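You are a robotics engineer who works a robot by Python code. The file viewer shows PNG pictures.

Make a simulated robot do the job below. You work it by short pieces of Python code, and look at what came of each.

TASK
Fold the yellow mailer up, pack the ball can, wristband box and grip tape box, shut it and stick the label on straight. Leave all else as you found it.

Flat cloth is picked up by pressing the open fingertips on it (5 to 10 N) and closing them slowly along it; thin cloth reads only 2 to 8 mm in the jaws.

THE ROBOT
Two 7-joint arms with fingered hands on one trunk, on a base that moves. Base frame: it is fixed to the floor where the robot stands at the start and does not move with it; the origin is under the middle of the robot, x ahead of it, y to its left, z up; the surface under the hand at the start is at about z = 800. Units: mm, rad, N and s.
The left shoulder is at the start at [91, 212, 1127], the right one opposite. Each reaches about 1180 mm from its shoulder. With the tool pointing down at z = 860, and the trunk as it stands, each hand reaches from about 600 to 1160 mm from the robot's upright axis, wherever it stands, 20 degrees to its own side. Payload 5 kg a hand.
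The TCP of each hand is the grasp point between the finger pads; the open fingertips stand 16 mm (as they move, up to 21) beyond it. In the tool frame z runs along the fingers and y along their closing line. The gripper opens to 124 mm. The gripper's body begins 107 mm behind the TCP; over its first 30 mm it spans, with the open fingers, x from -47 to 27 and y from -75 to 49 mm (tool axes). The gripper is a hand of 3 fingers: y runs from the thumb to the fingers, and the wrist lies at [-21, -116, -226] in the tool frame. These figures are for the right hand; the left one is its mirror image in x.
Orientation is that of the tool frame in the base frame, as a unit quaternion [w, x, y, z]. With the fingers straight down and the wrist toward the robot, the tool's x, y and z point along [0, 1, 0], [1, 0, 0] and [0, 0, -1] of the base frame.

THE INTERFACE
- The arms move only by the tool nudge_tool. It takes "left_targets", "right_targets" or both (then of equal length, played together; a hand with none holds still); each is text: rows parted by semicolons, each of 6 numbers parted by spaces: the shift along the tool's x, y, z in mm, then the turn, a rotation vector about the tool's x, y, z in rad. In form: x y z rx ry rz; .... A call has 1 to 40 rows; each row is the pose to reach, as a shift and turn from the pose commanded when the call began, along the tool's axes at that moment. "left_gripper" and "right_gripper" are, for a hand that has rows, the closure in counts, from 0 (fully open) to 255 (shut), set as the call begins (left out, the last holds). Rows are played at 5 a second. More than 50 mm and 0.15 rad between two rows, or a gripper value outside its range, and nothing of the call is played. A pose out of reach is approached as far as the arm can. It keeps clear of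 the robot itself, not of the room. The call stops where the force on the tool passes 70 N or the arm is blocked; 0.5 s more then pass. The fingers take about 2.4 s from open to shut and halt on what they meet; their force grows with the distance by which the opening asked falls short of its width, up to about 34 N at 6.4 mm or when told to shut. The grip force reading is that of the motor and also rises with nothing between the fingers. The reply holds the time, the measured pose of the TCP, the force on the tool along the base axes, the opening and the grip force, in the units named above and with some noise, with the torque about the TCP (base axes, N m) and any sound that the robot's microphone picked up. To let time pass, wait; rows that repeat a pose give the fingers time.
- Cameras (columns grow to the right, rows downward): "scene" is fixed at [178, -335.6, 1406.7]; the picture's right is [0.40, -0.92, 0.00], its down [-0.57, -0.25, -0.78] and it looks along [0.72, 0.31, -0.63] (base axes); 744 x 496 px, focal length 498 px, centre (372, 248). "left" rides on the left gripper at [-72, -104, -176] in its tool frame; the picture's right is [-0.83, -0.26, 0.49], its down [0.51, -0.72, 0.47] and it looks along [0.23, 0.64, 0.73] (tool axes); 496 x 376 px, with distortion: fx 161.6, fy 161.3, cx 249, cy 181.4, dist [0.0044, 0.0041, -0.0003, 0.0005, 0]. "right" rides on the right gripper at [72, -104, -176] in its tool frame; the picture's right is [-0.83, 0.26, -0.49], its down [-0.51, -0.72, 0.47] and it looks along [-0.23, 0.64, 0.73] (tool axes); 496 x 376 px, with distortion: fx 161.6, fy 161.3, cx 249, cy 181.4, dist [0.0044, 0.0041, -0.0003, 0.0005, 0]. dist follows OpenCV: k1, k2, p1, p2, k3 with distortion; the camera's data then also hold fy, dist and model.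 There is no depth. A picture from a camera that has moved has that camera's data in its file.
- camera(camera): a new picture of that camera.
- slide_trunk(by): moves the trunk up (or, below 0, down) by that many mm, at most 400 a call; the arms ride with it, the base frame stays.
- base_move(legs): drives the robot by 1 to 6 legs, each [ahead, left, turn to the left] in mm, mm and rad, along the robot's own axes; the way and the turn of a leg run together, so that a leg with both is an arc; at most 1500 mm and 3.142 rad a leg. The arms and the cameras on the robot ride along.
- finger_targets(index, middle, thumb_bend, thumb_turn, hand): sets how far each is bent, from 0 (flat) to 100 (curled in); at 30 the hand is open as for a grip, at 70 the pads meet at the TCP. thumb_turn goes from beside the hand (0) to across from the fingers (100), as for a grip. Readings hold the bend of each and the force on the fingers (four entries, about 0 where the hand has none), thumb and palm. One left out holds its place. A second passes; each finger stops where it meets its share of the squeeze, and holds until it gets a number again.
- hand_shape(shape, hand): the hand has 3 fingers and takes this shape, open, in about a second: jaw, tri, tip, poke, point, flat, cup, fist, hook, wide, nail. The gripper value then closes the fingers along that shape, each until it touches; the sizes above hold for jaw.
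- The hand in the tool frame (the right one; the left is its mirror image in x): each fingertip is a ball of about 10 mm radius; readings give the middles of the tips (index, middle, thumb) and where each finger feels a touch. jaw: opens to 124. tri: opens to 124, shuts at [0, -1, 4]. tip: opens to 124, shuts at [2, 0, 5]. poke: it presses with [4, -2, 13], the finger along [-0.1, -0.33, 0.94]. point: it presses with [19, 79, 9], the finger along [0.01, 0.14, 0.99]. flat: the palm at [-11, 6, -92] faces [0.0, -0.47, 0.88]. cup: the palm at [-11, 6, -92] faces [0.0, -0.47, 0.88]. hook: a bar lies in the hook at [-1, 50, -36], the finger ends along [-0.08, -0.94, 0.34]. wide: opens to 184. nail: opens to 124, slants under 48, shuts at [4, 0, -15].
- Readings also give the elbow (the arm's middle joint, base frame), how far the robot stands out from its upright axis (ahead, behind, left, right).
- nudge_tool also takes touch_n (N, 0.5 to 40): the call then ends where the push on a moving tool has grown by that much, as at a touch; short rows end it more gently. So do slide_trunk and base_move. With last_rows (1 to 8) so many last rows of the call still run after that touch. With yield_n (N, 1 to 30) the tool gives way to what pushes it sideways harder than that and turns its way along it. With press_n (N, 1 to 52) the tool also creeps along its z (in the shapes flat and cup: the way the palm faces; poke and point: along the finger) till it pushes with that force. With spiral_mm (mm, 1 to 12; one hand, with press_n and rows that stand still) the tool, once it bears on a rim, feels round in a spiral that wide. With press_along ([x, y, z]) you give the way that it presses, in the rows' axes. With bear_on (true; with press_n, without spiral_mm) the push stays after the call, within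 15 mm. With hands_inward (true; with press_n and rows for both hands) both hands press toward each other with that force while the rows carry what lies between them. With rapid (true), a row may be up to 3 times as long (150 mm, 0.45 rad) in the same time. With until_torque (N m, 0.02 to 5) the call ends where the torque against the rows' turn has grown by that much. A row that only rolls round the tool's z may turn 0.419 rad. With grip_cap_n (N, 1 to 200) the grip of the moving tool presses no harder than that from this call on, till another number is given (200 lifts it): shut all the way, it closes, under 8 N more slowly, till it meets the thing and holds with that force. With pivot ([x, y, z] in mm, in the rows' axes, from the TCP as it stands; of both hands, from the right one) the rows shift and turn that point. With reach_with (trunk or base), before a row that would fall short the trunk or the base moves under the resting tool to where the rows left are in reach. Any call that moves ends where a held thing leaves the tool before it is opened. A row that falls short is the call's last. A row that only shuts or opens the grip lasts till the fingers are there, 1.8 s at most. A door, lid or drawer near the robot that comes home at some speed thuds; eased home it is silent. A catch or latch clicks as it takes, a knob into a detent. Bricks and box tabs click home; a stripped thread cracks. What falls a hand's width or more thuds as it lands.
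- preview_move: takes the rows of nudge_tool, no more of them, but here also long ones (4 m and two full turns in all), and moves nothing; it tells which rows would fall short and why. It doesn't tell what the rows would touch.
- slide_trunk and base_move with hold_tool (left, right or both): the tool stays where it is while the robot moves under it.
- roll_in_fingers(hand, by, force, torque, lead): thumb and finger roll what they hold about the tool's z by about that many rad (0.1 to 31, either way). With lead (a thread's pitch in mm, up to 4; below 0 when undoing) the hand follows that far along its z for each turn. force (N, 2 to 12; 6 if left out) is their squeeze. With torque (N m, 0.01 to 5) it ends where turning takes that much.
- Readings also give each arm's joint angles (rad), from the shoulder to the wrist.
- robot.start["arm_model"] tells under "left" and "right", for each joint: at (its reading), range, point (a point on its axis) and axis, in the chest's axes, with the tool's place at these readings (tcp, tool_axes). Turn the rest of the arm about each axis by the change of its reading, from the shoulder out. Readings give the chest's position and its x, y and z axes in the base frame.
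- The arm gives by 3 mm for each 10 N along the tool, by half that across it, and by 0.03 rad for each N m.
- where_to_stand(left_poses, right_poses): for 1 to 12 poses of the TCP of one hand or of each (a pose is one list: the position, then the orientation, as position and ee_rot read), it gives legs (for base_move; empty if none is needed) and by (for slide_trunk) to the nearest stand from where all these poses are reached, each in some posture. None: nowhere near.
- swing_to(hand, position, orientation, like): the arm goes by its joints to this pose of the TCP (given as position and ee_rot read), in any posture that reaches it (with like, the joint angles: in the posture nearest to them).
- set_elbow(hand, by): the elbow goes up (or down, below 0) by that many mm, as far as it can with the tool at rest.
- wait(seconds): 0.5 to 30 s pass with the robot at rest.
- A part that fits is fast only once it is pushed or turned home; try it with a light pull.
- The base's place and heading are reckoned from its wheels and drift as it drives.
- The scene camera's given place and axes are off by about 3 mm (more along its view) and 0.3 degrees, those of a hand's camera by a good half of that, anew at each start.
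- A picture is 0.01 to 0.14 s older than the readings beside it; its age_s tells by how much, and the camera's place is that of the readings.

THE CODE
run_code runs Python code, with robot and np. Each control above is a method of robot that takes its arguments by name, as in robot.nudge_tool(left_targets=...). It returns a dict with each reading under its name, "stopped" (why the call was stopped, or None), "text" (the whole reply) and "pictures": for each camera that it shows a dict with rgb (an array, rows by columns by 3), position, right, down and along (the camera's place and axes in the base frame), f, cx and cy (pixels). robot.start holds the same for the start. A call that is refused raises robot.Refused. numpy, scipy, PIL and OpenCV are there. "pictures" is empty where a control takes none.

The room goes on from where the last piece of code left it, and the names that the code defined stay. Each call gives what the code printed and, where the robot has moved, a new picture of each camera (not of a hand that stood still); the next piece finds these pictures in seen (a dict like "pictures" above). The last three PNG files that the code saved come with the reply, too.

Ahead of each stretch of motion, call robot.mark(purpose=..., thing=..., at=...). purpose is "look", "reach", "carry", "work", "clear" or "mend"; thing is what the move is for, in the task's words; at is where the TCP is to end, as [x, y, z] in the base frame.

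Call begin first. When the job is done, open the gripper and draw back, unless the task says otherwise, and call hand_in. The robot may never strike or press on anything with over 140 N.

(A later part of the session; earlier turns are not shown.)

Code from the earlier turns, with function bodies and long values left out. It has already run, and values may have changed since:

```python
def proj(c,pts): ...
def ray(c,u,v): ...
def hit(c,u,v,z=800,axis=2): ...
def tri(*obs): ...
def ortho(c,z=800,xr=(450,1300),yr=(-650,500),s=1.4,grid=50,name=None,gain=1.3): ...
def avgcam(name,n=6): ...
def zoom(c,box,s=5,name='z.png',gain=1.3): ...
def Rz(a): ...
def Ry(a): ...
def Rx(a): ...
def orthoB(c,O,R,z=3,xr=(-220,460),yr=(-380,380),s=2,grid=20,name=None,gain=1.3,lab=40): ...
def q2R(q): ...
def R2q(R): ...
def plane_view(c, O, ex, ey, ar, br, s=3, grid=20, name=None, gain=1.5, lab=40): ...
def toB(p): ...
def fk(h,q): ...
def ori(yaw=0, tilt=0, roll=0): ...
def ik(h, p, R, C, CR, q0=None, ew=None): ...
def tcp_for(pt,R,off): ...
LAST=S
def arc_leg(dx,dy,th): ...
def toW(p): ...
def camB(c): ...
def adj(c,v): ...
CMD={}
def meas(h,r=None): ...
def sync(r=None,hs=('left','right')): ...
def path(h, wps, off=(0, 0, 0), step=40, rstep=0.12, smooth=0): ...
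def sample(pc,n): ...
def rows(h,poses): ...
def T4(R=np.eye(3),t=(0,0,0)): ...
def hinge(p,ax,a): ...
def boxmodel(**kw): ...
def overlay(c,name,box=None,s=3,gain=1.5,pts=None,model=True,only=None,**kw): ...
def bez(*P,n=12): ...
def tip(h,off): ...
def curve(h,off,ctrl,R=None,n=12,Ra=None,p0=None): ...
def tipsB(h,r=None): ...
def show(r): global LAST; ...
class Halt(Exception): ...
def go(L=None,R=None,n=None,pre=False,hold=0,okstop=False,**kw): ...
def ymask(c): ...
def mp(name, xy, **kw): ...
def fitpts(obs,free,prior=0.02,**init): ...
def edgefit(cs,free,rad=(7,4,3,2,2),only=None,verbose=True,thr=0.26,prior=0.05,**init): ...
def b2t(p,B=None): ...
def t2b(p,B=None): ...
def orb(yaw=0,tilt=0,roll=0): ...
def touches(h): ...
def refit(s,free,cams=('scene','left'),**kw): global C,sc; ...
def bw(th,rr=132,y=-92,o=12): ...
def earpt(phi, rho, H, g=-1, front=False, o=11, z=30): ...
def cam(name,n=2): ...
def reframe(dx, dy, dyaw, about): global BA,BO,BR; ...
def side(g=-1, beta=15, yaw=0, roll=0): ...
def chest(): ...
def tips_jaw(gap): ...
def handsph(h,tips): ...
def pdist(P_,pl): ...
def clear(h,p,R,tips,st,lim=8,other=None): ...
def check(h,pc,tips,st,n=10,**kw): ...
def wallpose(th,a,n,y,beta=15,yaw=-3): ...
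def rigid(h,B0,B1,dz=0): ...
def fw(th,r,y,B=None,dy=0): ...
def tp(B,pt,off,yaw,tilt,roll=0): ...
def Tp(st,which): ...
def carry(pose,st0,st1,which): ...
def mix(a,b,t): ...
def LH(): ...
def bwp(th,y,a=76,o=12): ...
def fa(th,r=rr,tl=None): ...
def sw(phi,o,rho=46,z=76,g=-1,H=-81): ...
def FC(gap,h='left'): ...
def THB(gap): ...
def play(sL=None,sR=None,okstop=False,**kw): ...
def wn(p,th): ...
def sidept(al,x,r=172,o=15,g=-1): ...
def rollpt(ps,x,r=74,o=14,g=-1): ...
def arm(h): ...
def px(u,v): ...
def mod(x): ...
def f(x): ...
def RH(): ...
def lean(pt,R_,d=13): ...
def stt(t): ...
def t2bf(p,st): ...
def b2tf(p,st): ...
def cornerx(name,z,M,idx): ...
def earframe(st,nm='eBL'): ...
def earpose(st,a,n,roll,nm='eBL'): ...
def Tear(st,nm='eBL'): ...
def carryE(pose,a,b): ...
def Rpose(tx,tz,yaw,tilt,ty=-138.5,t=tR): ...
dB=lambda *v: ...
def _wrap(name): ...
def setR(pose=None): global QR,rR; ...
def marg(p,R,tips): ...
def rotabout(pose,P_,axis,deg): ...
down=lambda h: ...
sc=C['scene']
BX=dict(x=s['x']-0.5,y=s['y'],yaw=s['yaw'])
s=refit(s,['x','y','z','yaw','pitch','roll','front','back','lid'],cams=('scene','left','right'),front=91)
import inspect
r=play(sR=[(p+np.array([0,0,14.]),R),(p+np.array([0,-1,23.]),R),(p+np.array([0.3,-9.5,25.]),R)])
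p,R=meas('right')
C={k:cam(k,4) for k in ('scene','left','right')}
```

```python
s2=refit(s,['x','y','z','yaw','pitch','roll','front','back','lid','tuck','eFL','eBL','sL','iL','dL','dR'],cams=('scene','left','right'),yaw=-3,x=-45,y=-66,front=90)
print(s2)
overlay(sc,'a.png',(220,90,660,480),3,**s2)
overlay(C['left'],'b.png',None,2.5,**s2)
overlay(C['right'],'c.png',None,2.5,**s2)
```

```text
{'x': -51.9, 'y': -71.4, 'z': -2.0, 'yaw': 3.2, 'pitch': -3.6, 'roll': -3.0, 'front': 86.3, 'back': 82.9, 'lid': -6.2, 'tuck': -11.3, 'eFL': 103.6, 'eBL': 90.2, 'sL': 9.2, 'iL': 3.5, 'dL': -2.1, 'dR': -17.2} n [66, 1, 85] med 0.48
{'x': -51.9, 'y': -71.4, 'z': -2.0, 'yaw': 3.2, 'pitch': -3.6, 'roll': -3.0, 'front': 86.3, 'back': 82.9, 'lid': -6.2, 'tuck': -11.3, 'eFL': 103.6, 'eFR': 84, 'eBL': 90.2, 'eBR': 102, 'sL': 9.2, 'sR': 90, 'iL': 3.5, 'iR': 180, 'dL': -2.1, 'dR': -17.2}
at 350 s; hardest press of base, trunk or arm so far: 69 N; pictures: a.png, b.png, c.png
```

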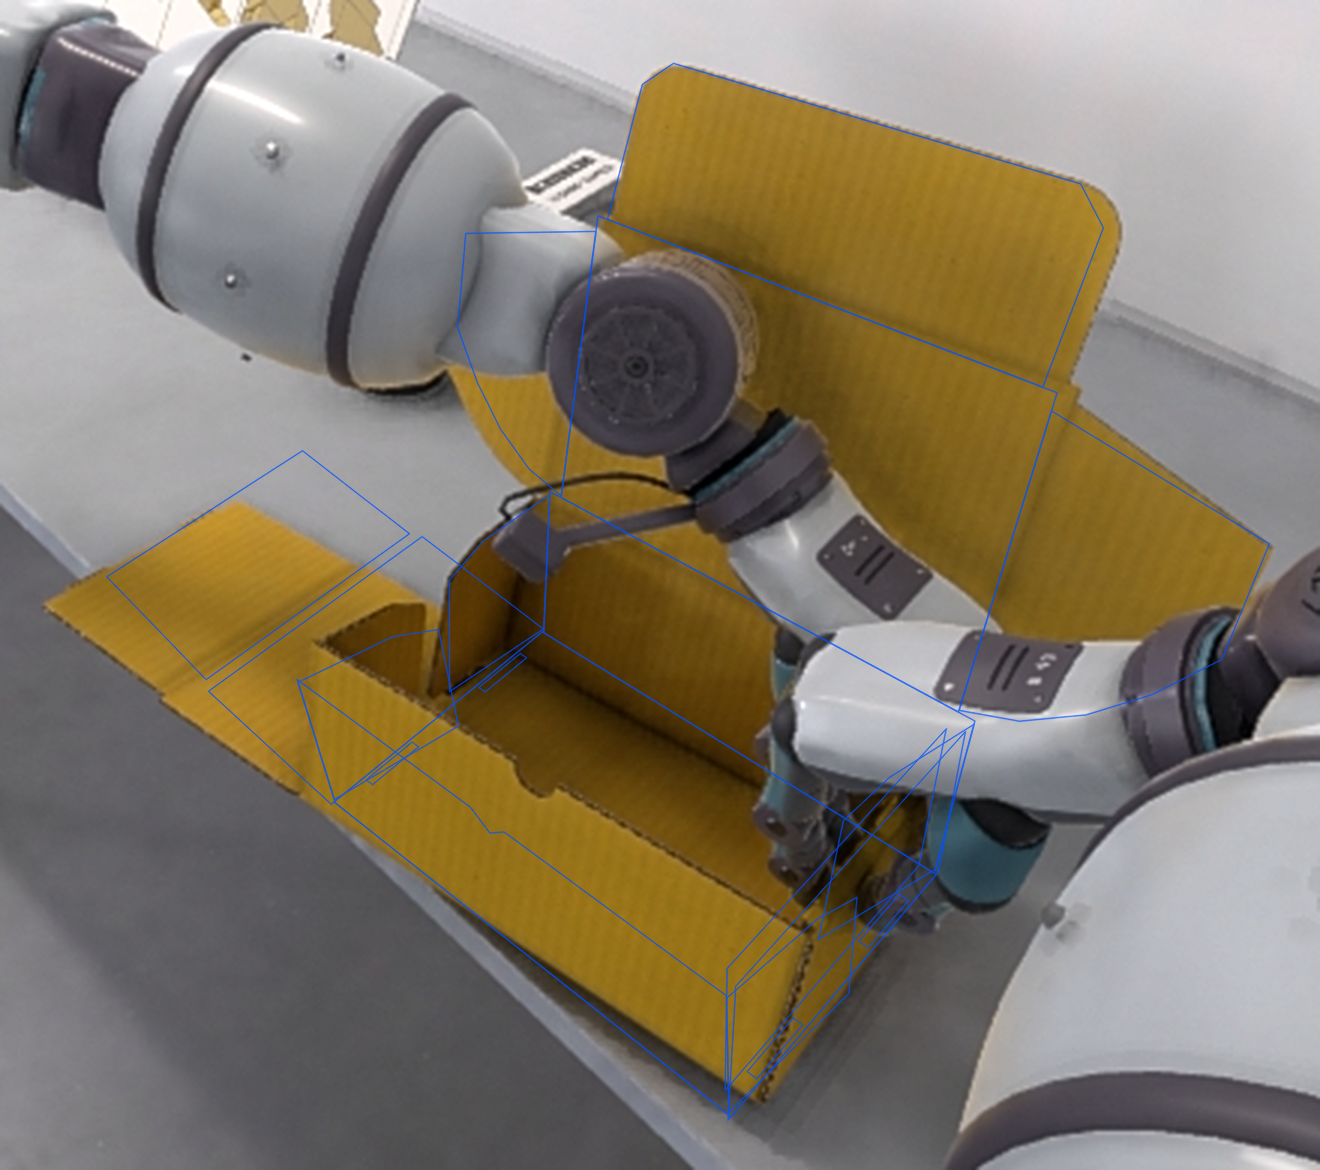

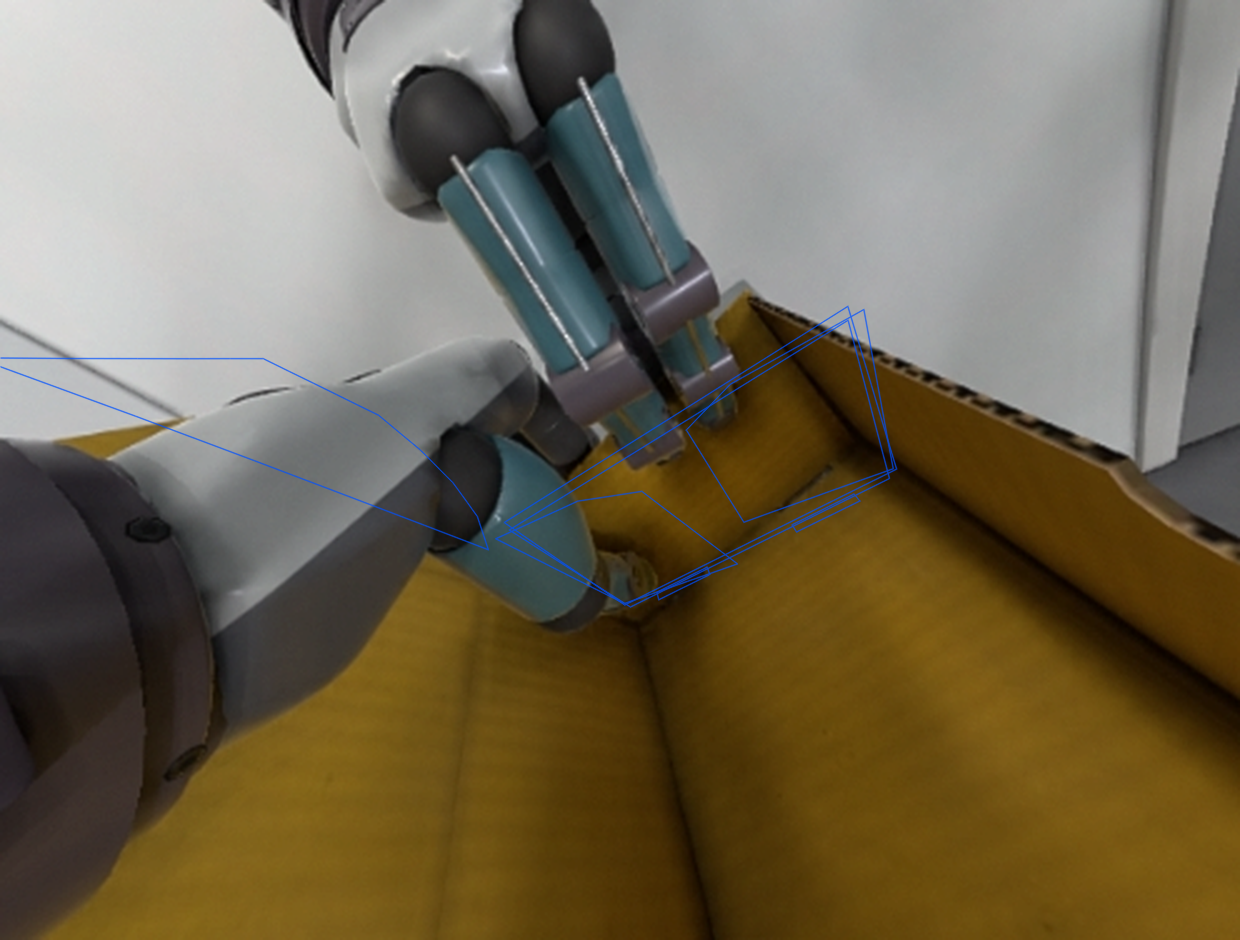

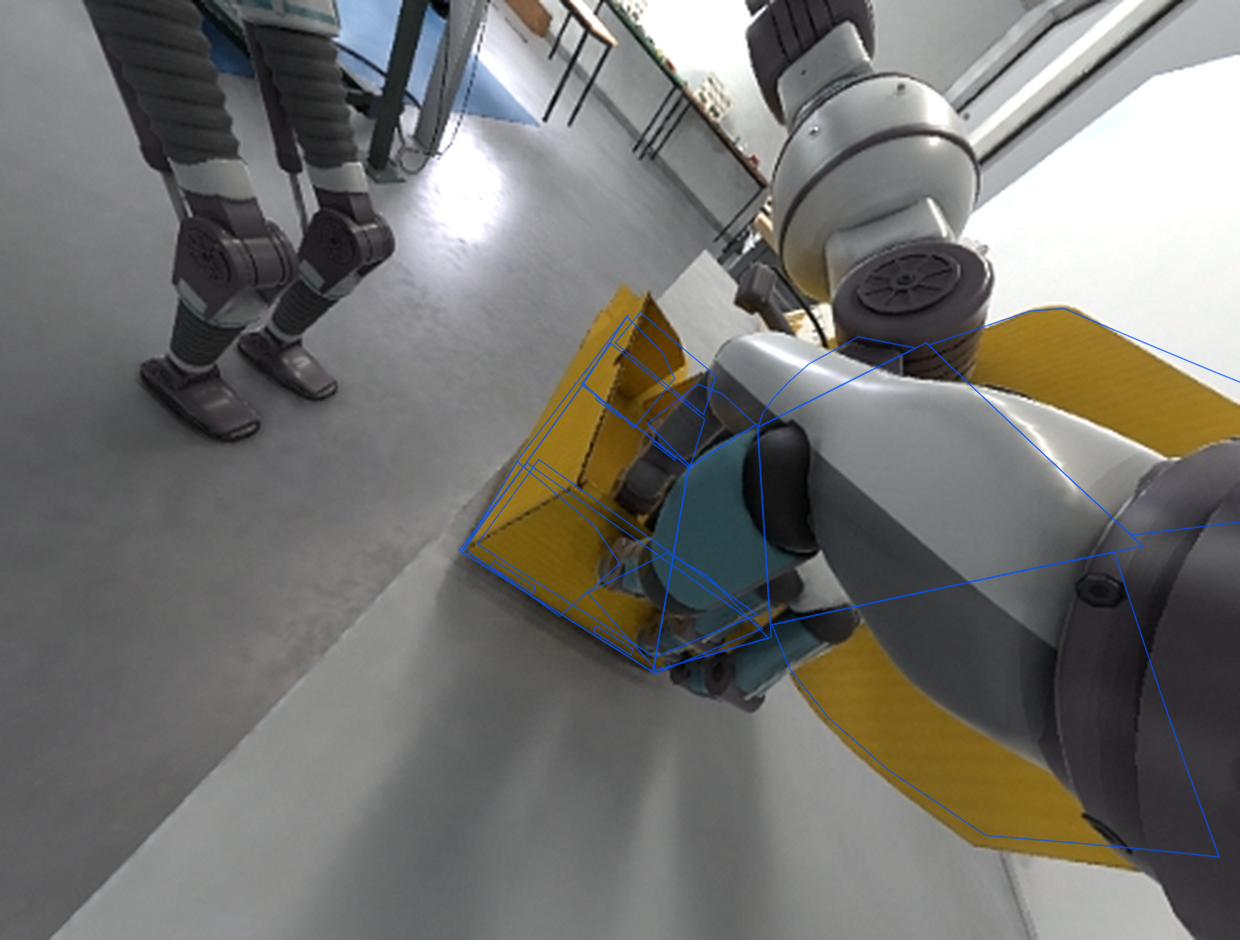

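```python
print('FRtop',tri([(sc,(489.3,400)),(C['right'],(232.8,194.8)),(C['left'],(300,118.8))]) if False else '')
from scipy.optimize import least_squares
def ptfit(obs,free,st):
    def f(v):
        q=dict(st);q.update(zip(free,v));M=boxmodel(**q)
        return np.concatenate([proj(c,M[n][i])-np.array(uv) for c,n,i,uv in obs]+[0.02*(v-np.array([st[k] for k in free]))])
    o=least_squares(f,np.array([st[k] for k in free],float),loss='soft_l1');q=dict(st);q.update({k:round(float(v),1) for k,v in zip(free,o.x)})
    print({k:q[k] for k in free},o.fun[:2*len(obs)].round(1));return q
obs=[(sc,'front',0,(474,456.7)),(sc,'front',6,(489.3,400)),(sc,'front',2,(325,304)),(sc,'base',2,(388.3,307.3)),
 (C['right'],'front',6,(232.8,194.8)),(C['right'],'front',0,(186.8,220)),(C['left'],'front',6,(300,118.8)),(C['right'],'front',2,(258,117)),
 (sc,'lid',3,(220+1080/3,90+388/3)),(sc,'iL',1,(235,292.3)),(sc,'iL',2,(299.3,256.7))]
s2=ptfit(obs,['x','y','z','yaw','pitch','roll','front','back','sL'],{**s,'front':90})
s2=refit(s2,['x','y','z','yaw','pitch','roll','front','back','lid','tuck','eFL','eBL','sL','iL','dL','dR'],cams=('scene','left','right'))
overlay(sc,'a.png',(220,90,660,480),3,**s2)
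overlay(C['left'],'b.png',None,2.5,**s2)
overlay(C['right'],'c.png',None,2.5,**s2)
```

```text
FRtop 
{'x': -65.9, 'y': -75.0, 'z': 10.4, 'yaw': 9.3, 'pitch': 8.3, 'roll': -0.7, 'front': 90.8, 'back': 84.8, 'sL': 2.5} [-1.3  0.1  0.   0.6 -0.4  0.  -1.5  0.  -1.3  0.7  0.6  0.2 -1.3 -0.4
  0.9  0.6 -0.4 -0.5  0.1 -0.4  0.8  0.4]
{'x': -64.8, 'y': -76.1, 'z': 11.0, 'yaw': 8.7, 'pitch': 6.4, 'roll': -0.6, 'front': 93.1, 'back': 82.9, 'lid': -1.1, 'tuck': 0.6, 'eFL': 68.9, 'eBL': 94.6, 'sL': 0.4, 'iL': 6.9, 'dL': 0.5, 'dR': -1.8} n [147, 20, 125] med 0.41
at 350 s; hardest press of base, trunk or arm so far: 69 N; pictures: a.png, b.png, c.png
```

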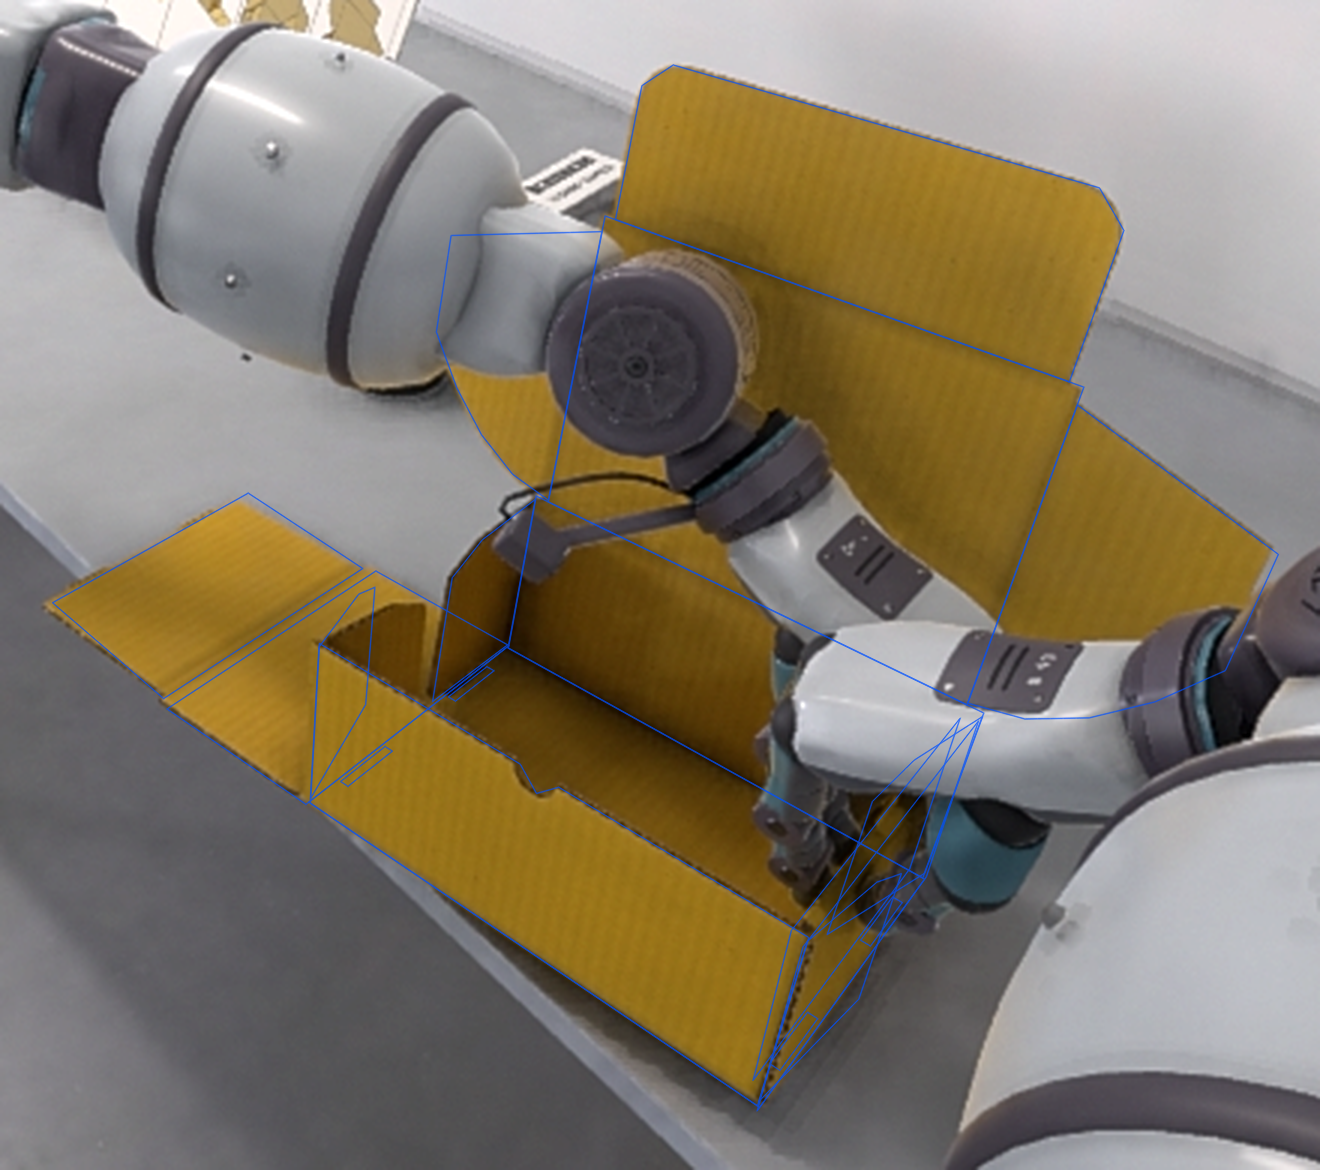

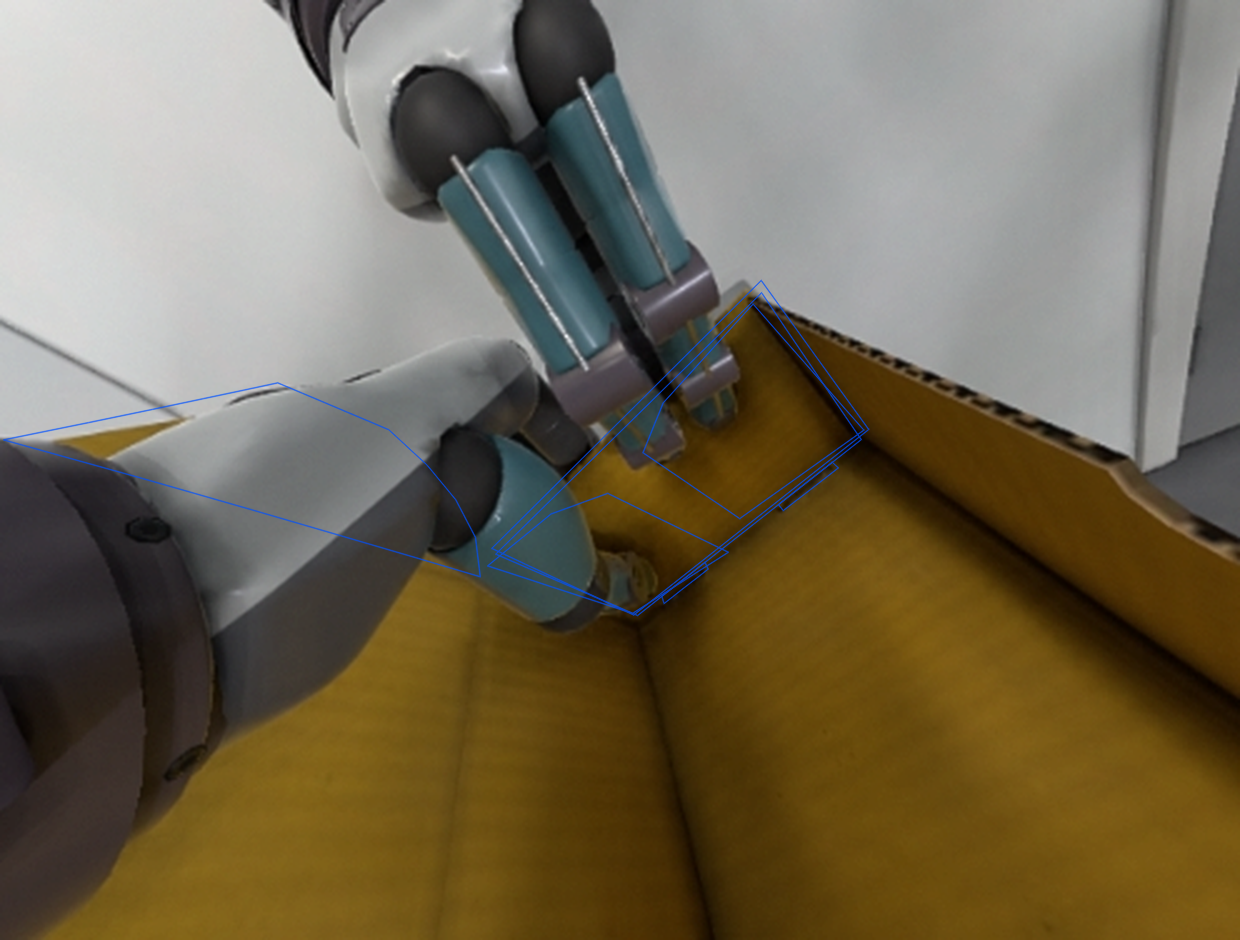

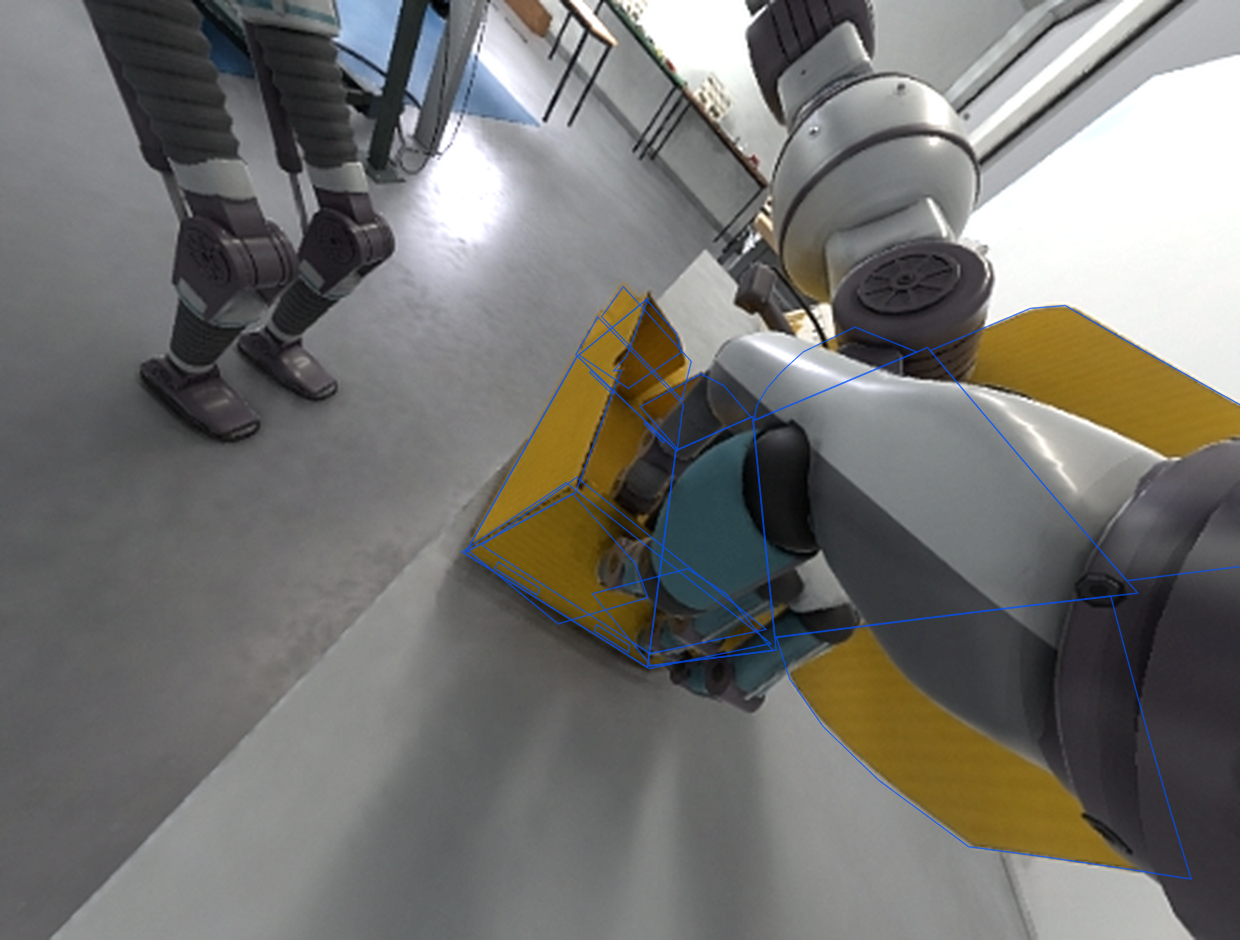

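```python
s=dict(s2);s['eFL']=95
for h in ('left','right'):
    p,R=meas(h)
    for k in (h+'_touch',h+'_fingertips'):
        print(k,[t2bf(p+R@np.array(v),s).round(1).tolist() for v in LAST[k]])
print(clear('left',*LH(),s,lim=25));print(clear('right',*RH(),s,lim=20,other=LH()))
```

```text
left_touch [[34.4, -126.0, 47.4], [56.5, -125.8, 50.4], [43.8, -117.5, 42.1]]
left_fingertips [[35.0, -134.2, 47.3], [57.2, -135.0, 50.9], [43.8, -108.0, 42.2]]
right_touch [[-42.5, -119.3, 86.7], [-19.0, -117.9, 91.3], [-33.0, -127.4, 87.1]]
right_fingertips [[-42.7, -112.4, 86.5], [-19.4, -111.0, 90.8], [-33.3, -134.3, 87.0]]
['lid:wrist 12', 'tuck:wrist 17', 'eFR:mid 17', 'eBR:thT -2', 'sR:midT -6', 'iR:thT 0']
['front:idx 12', 'eFR:thT -8', 'sR:thT -4', 'iR:idxT -4', 'otherhand:midK 5']
at 350 s; hardest press of base, trunk or arm so far: 69 N; pictures: none, as the robot has not moved
```

```python
sf={**s,'pitch':0,'roll':0,'z':0,'yaw':2.0}
qL=np.array([45,-121.5,46.]);qR=np.array([-32,-123,88.])
d=b2tf(qL,s)-b2tf(qL,sf);sf['x']+=d[0]+4;sf['y']+=d[1]+1
dL=b2tf(qL,sf)-b2tf(qL,s);dR=b2tf(qR,sf)-b2tf(qR,s)
print(sf['x'],sf['y'],dL.round(1),dR.round(1))
pL,RL=CMD['left'];pR,RR=CMD['right'];print(pL,meas('left')[0])
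print(clear('left',pL+dL,RL,np.array(LAST['left_fingertips']),sf,lim=25))
print(clear('right',pR+dR,RR,np.array(LAST['right_fingertips']),sf,lim=12,other=(pL+dL,RL,np.array(LAST['left_fingertips']))))
```

```text
-42.51225429025537 -67.35684950582694 [ 4.  1. -7.] [ -2.1   8.7 -15.3]
[   2.6482436  -194.66283939   54.2       ] [   1.5219674  -195.82107163   58.7       ]
['base:thT 25', 'back:idxT 23', 'lid:wrist 8', 'tuck:wrist 15', 'eFR:midT 21', 'eBR:thT -1', 'sR:idxT -5', 'iR:thT 1', 'dR:palm 22']
['eFR:thT -8', 'sR:thT -4', 'iR:idxT -5', 'otherhand:midK 11']
at 350 s; hardest press of base, trunk or arm so far: 69 N; pictures: none, as the robot has not moved
```

```python
sync(LAST)
pL,RL=CMD['left'];pR,RR=CMD['right']
dL=np.array([1,1.5,-6.]);dR=np.array([-3,8.7,-15.])
robot.mark(purpose='mend',thing='the mailer, set flat again',at=toW(pR+dR).tolist())
r=play(sL=[(pL+dL*t,RL) for t in (.33,.66,1)],sR=[(pR+dR*t,RR) for t in (.33,.66,1)])
s=refit({**sf,'front':91},['x','y','z','yaw','pitch','roll','front','back','lid','tuck','eBL','sL','iL','dL','dR'],cams=('scene','left','right'),x=-44)
overlay(sc,'a.png',(220,90,660,480),3,**s)
zoom(C['left'],(200,120,365,270),7,'b.png',gain=2.0)
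for h in ('left','right'):
    p,R=meas(h)
    for k in (h+'_touch',h+'_fingertips'):
        print(k,[t2bf(p+R@np.array(v),s).round(1).tolist() for v in LAST[k]])
```

```text
t=351.2 stop=None
 left: B[   2.9 -193.3   53.5] F[-0.3  1.3  4.7] gap 3.7 g 4.6 elb[-210.  360.  338.] ff[2.5, 1.7, 0.0, 0.1, 5.2, 0.1] tips[[-4, -199, 50], [19, -197, 51], [2, -172, 43]]
 right: B[ -75.9 -189.4   93.9] F[-1.6 -1.8  0.6] gap 0.0 g 21.1 elb[-491. -404.  346.] ff[11.4, 9.3, 0.0, 0.1, 21.6, 0.1] tips[[-85, -180, 89], [-62, -177, 92], [-72, -202, 88]]
   left_touch [[-7.9, -3.1, 2.1], [15.6, -4.1, 2.8], [0.0, -13.3, 6.2]]
   right_touch [[8.3, 3.7, 5.0], [-16.0, 1.7, 3.4], [-1.3, -7.1, 4.5]]
{'x': -51.0, 'y': -68.3, 'z': 3.4, 'yaw': 4.7, 'pitch': 0.5, 'roll': -0.4, 'front': 94.3, 'back': 83.2, 'lid': -0.3, 'tuck': 0.1, 'eBL': 94.4, 'sL': 1.5, 'iL': 3.2, 'dL': -0.6, 'dR': -3.8} n [133, 15, 121] med 0.27
left_touch [[35.5, -126.9, 46.0], [59.0, -126.2, 47.4], [44.1, -118.1, 40.3]]
left_fingertips [[35.4, -134.1, 45.9], [58.5, -134.4, 47.6], [44.2, -107.9, 39.7]]
right_touch [[-43.4, -115.5, 84.0], [-19.4, -116.1, 88.2], [-33.1, -125.6, 84.1]]
right_fingertips [[-43.7, -109.3, 85.0], [-20.6, -108.1, 87.4], [-33.0, -131.7, 83.6]]
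at 351 s; hardest press of base, trunk or arm so far: 69 N; pictures: scene, right, left, a.png, b.png
```

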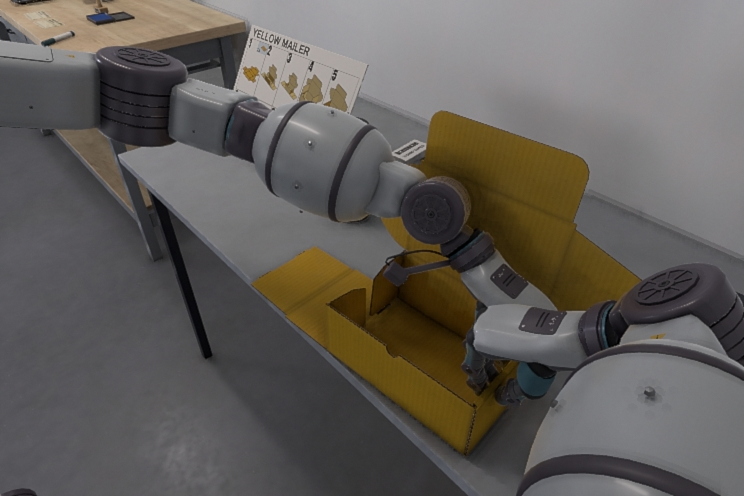

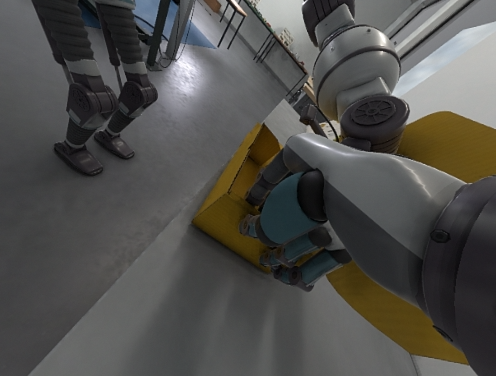

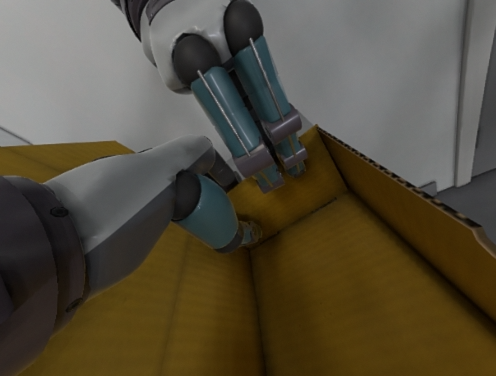

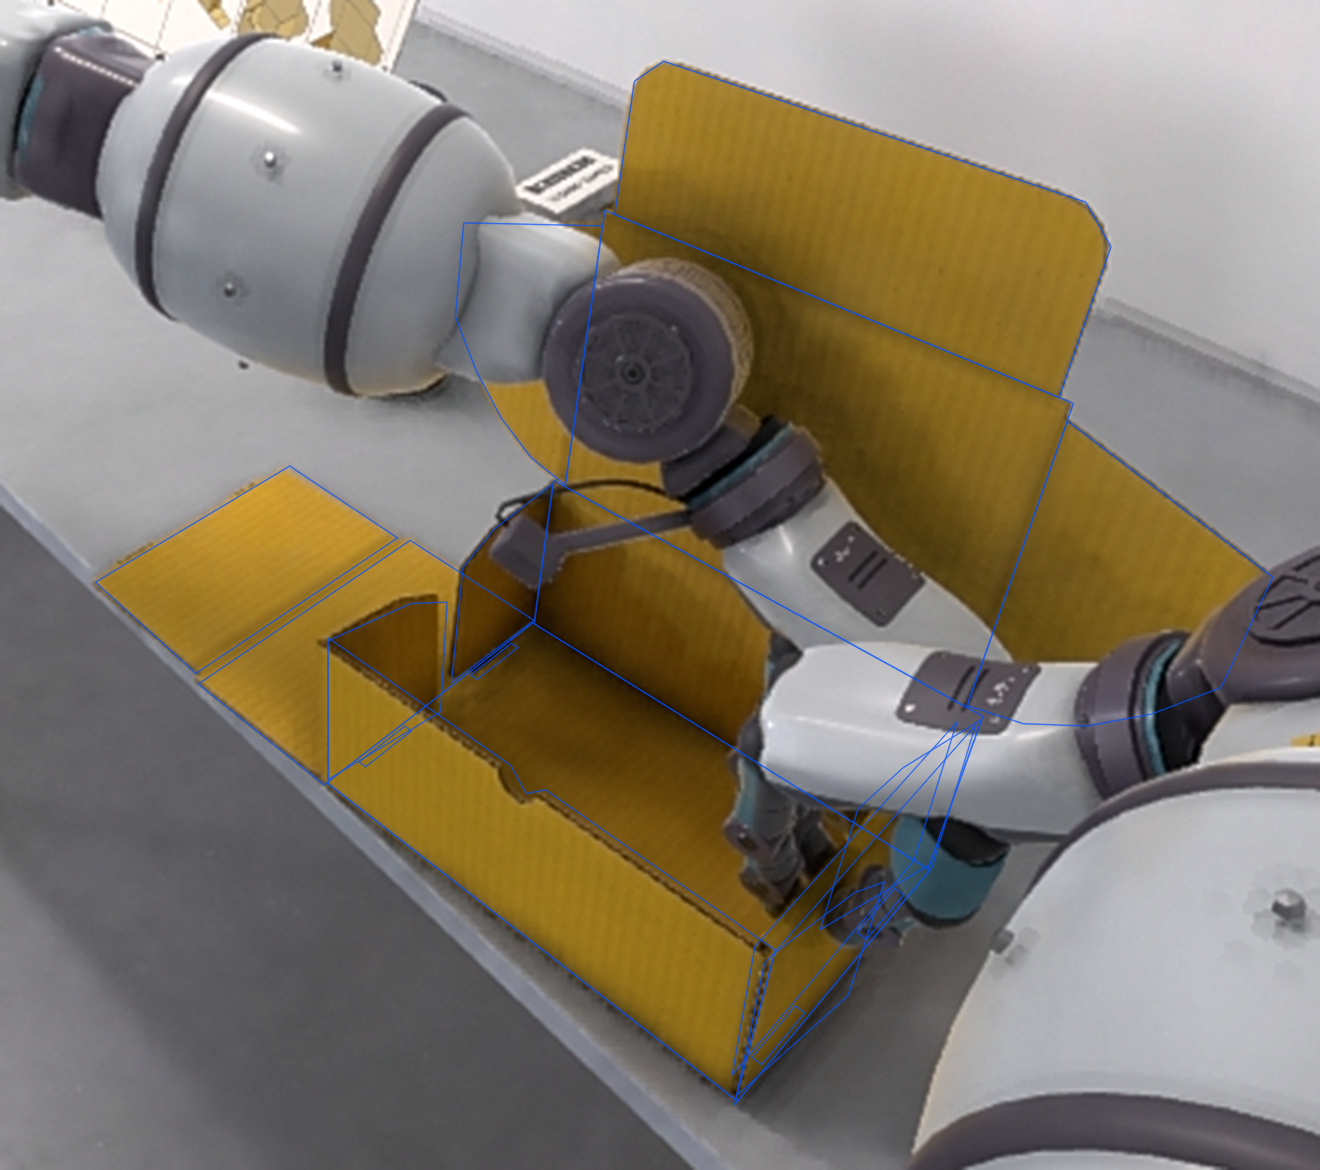

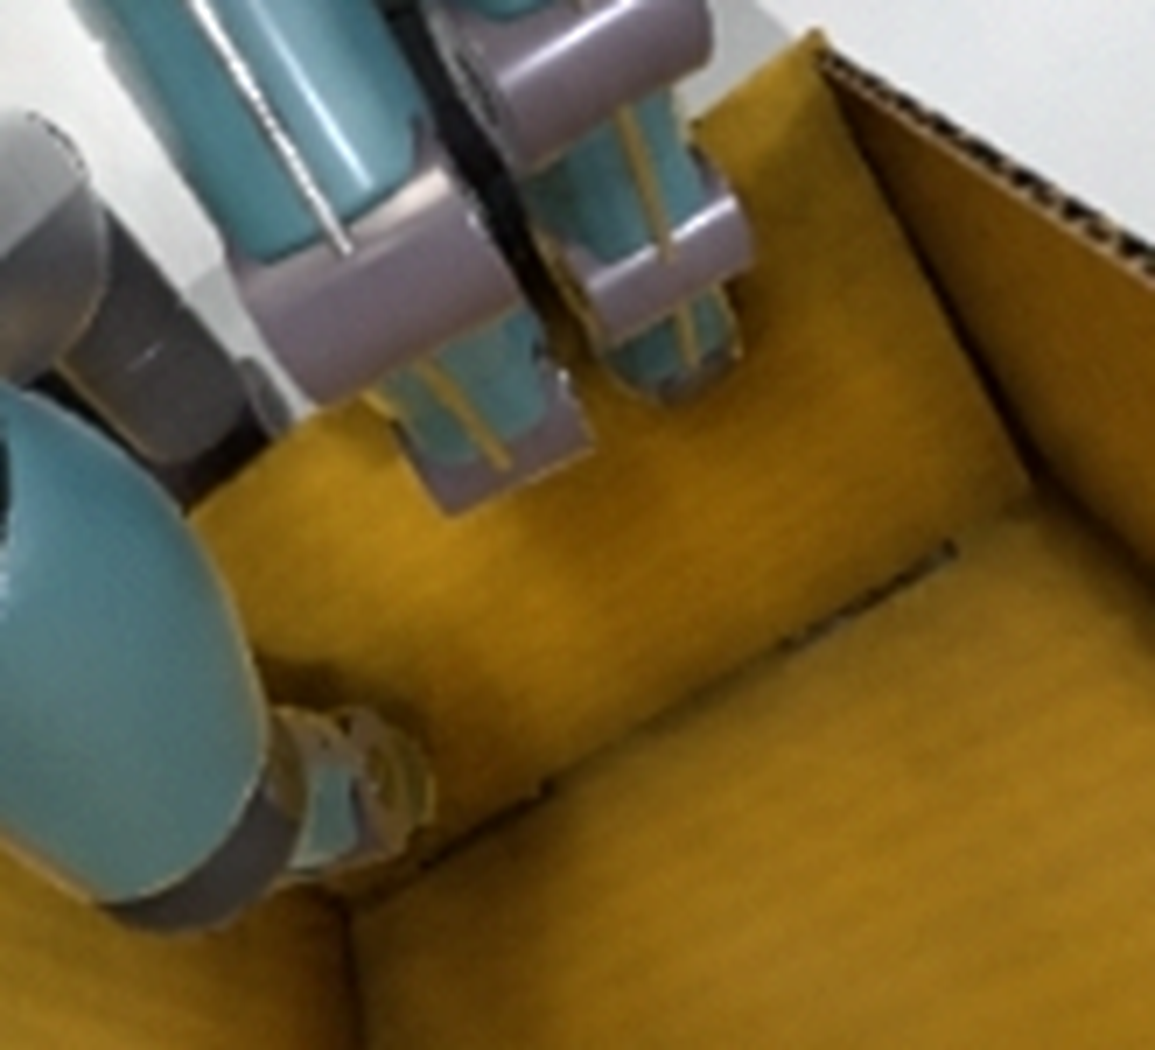

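```python
pR,RR=CMD['right']
tg=b2tf(np.array([-24,-120,104+10+9.]),{**s,'pitch':0,'z':0,'roll':0})-RR@np.array([-4,10,5.])
print(tg,pR)
pc=path('right',[(pR+np.array([0,0,1.]),None),(np.array([pR[0],pR[1],tg[2]-3]),None),(tg,None)])
sm=[(pR,RR),(pR,RR)]+sample(pc,4)
for q in sm[2:]: print(clear('right',*q,tips_jaw(26),s,lim=6,other=LH()))
robot.mark(purpose='reach',thing='top of the right inner wall',at=toW(tg).tolist())
r=play(sR=sm,right_gripper=203)
s=refit({**s,'front':91},['x','y','z','yaw','pitch','roll','back','lid','tuck','eBL','sL','iL','dL','dR'],cams=('scene','left','right'))
overlay(sc,'a.png',(220,90,660,480),3,**s)
zoom(C['left'],(200,120,365,270),7,'b.png',gain=2.0)
zoom(C['scene'],(440,330,560,470),8,'c.png',gain=1.8)
```

```text
[ -67.85130141 -200.99070475  126.08727571] [ -75.04779303 -190.54018708   93.        ]
['eFR:thT 0', 'sR:thT 4']
['eFR:thT 3', 'sR:thT 4']
[]
['iR:idxT 6', 'otherhand:mid 3']
t=353.8 stop=None
 left: B[   3.7 -194.    52.6] F[-1.3  0.9  4.8] gap 3.0 g 4.7 elb[-210.  360.  337.] ff[2.8, 1.0, 0.0, 0.0, 5.4, 0.0] tips[[-4, -199, 49], [19, -198, 51], [3, -173, 43]]
 right: B[ -68.6 -201.4  125.2] F[ 1.2 -0.2 -0.7] gap 25.6 g 0.0 elb[-485. -401.  352.] ff[0.0, 0.1, 0.1, 0.0, 0.1, 0.0] tips[[-80, -180, 123], [-58, -176, 125], [-64, -224, 118]]
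   left_touch [[-8.3, -4.5, 2.2], [14.2, -4.8, 3.2], [0.0, -14.2, 5.4]]
{'x': -48.8, 'y': -68.0, 'z': 0.8, 'yaw': 5.1, 'pitch': -1.4, 'roll': -0.2, 'back': 84.4, 'lid': -1.9, 'tuck': -1.5, 'eBL': 94.4, 'sL': 0.4, 'iL': 4.8, 'dL': -3.3, 'dR': -13.4} n [137, 25, 144] med 0.31
at 354 s; hardest press of base, trunk or arm so far: 69 N; pictures: scene, right, a.png, b.png, c.png
```

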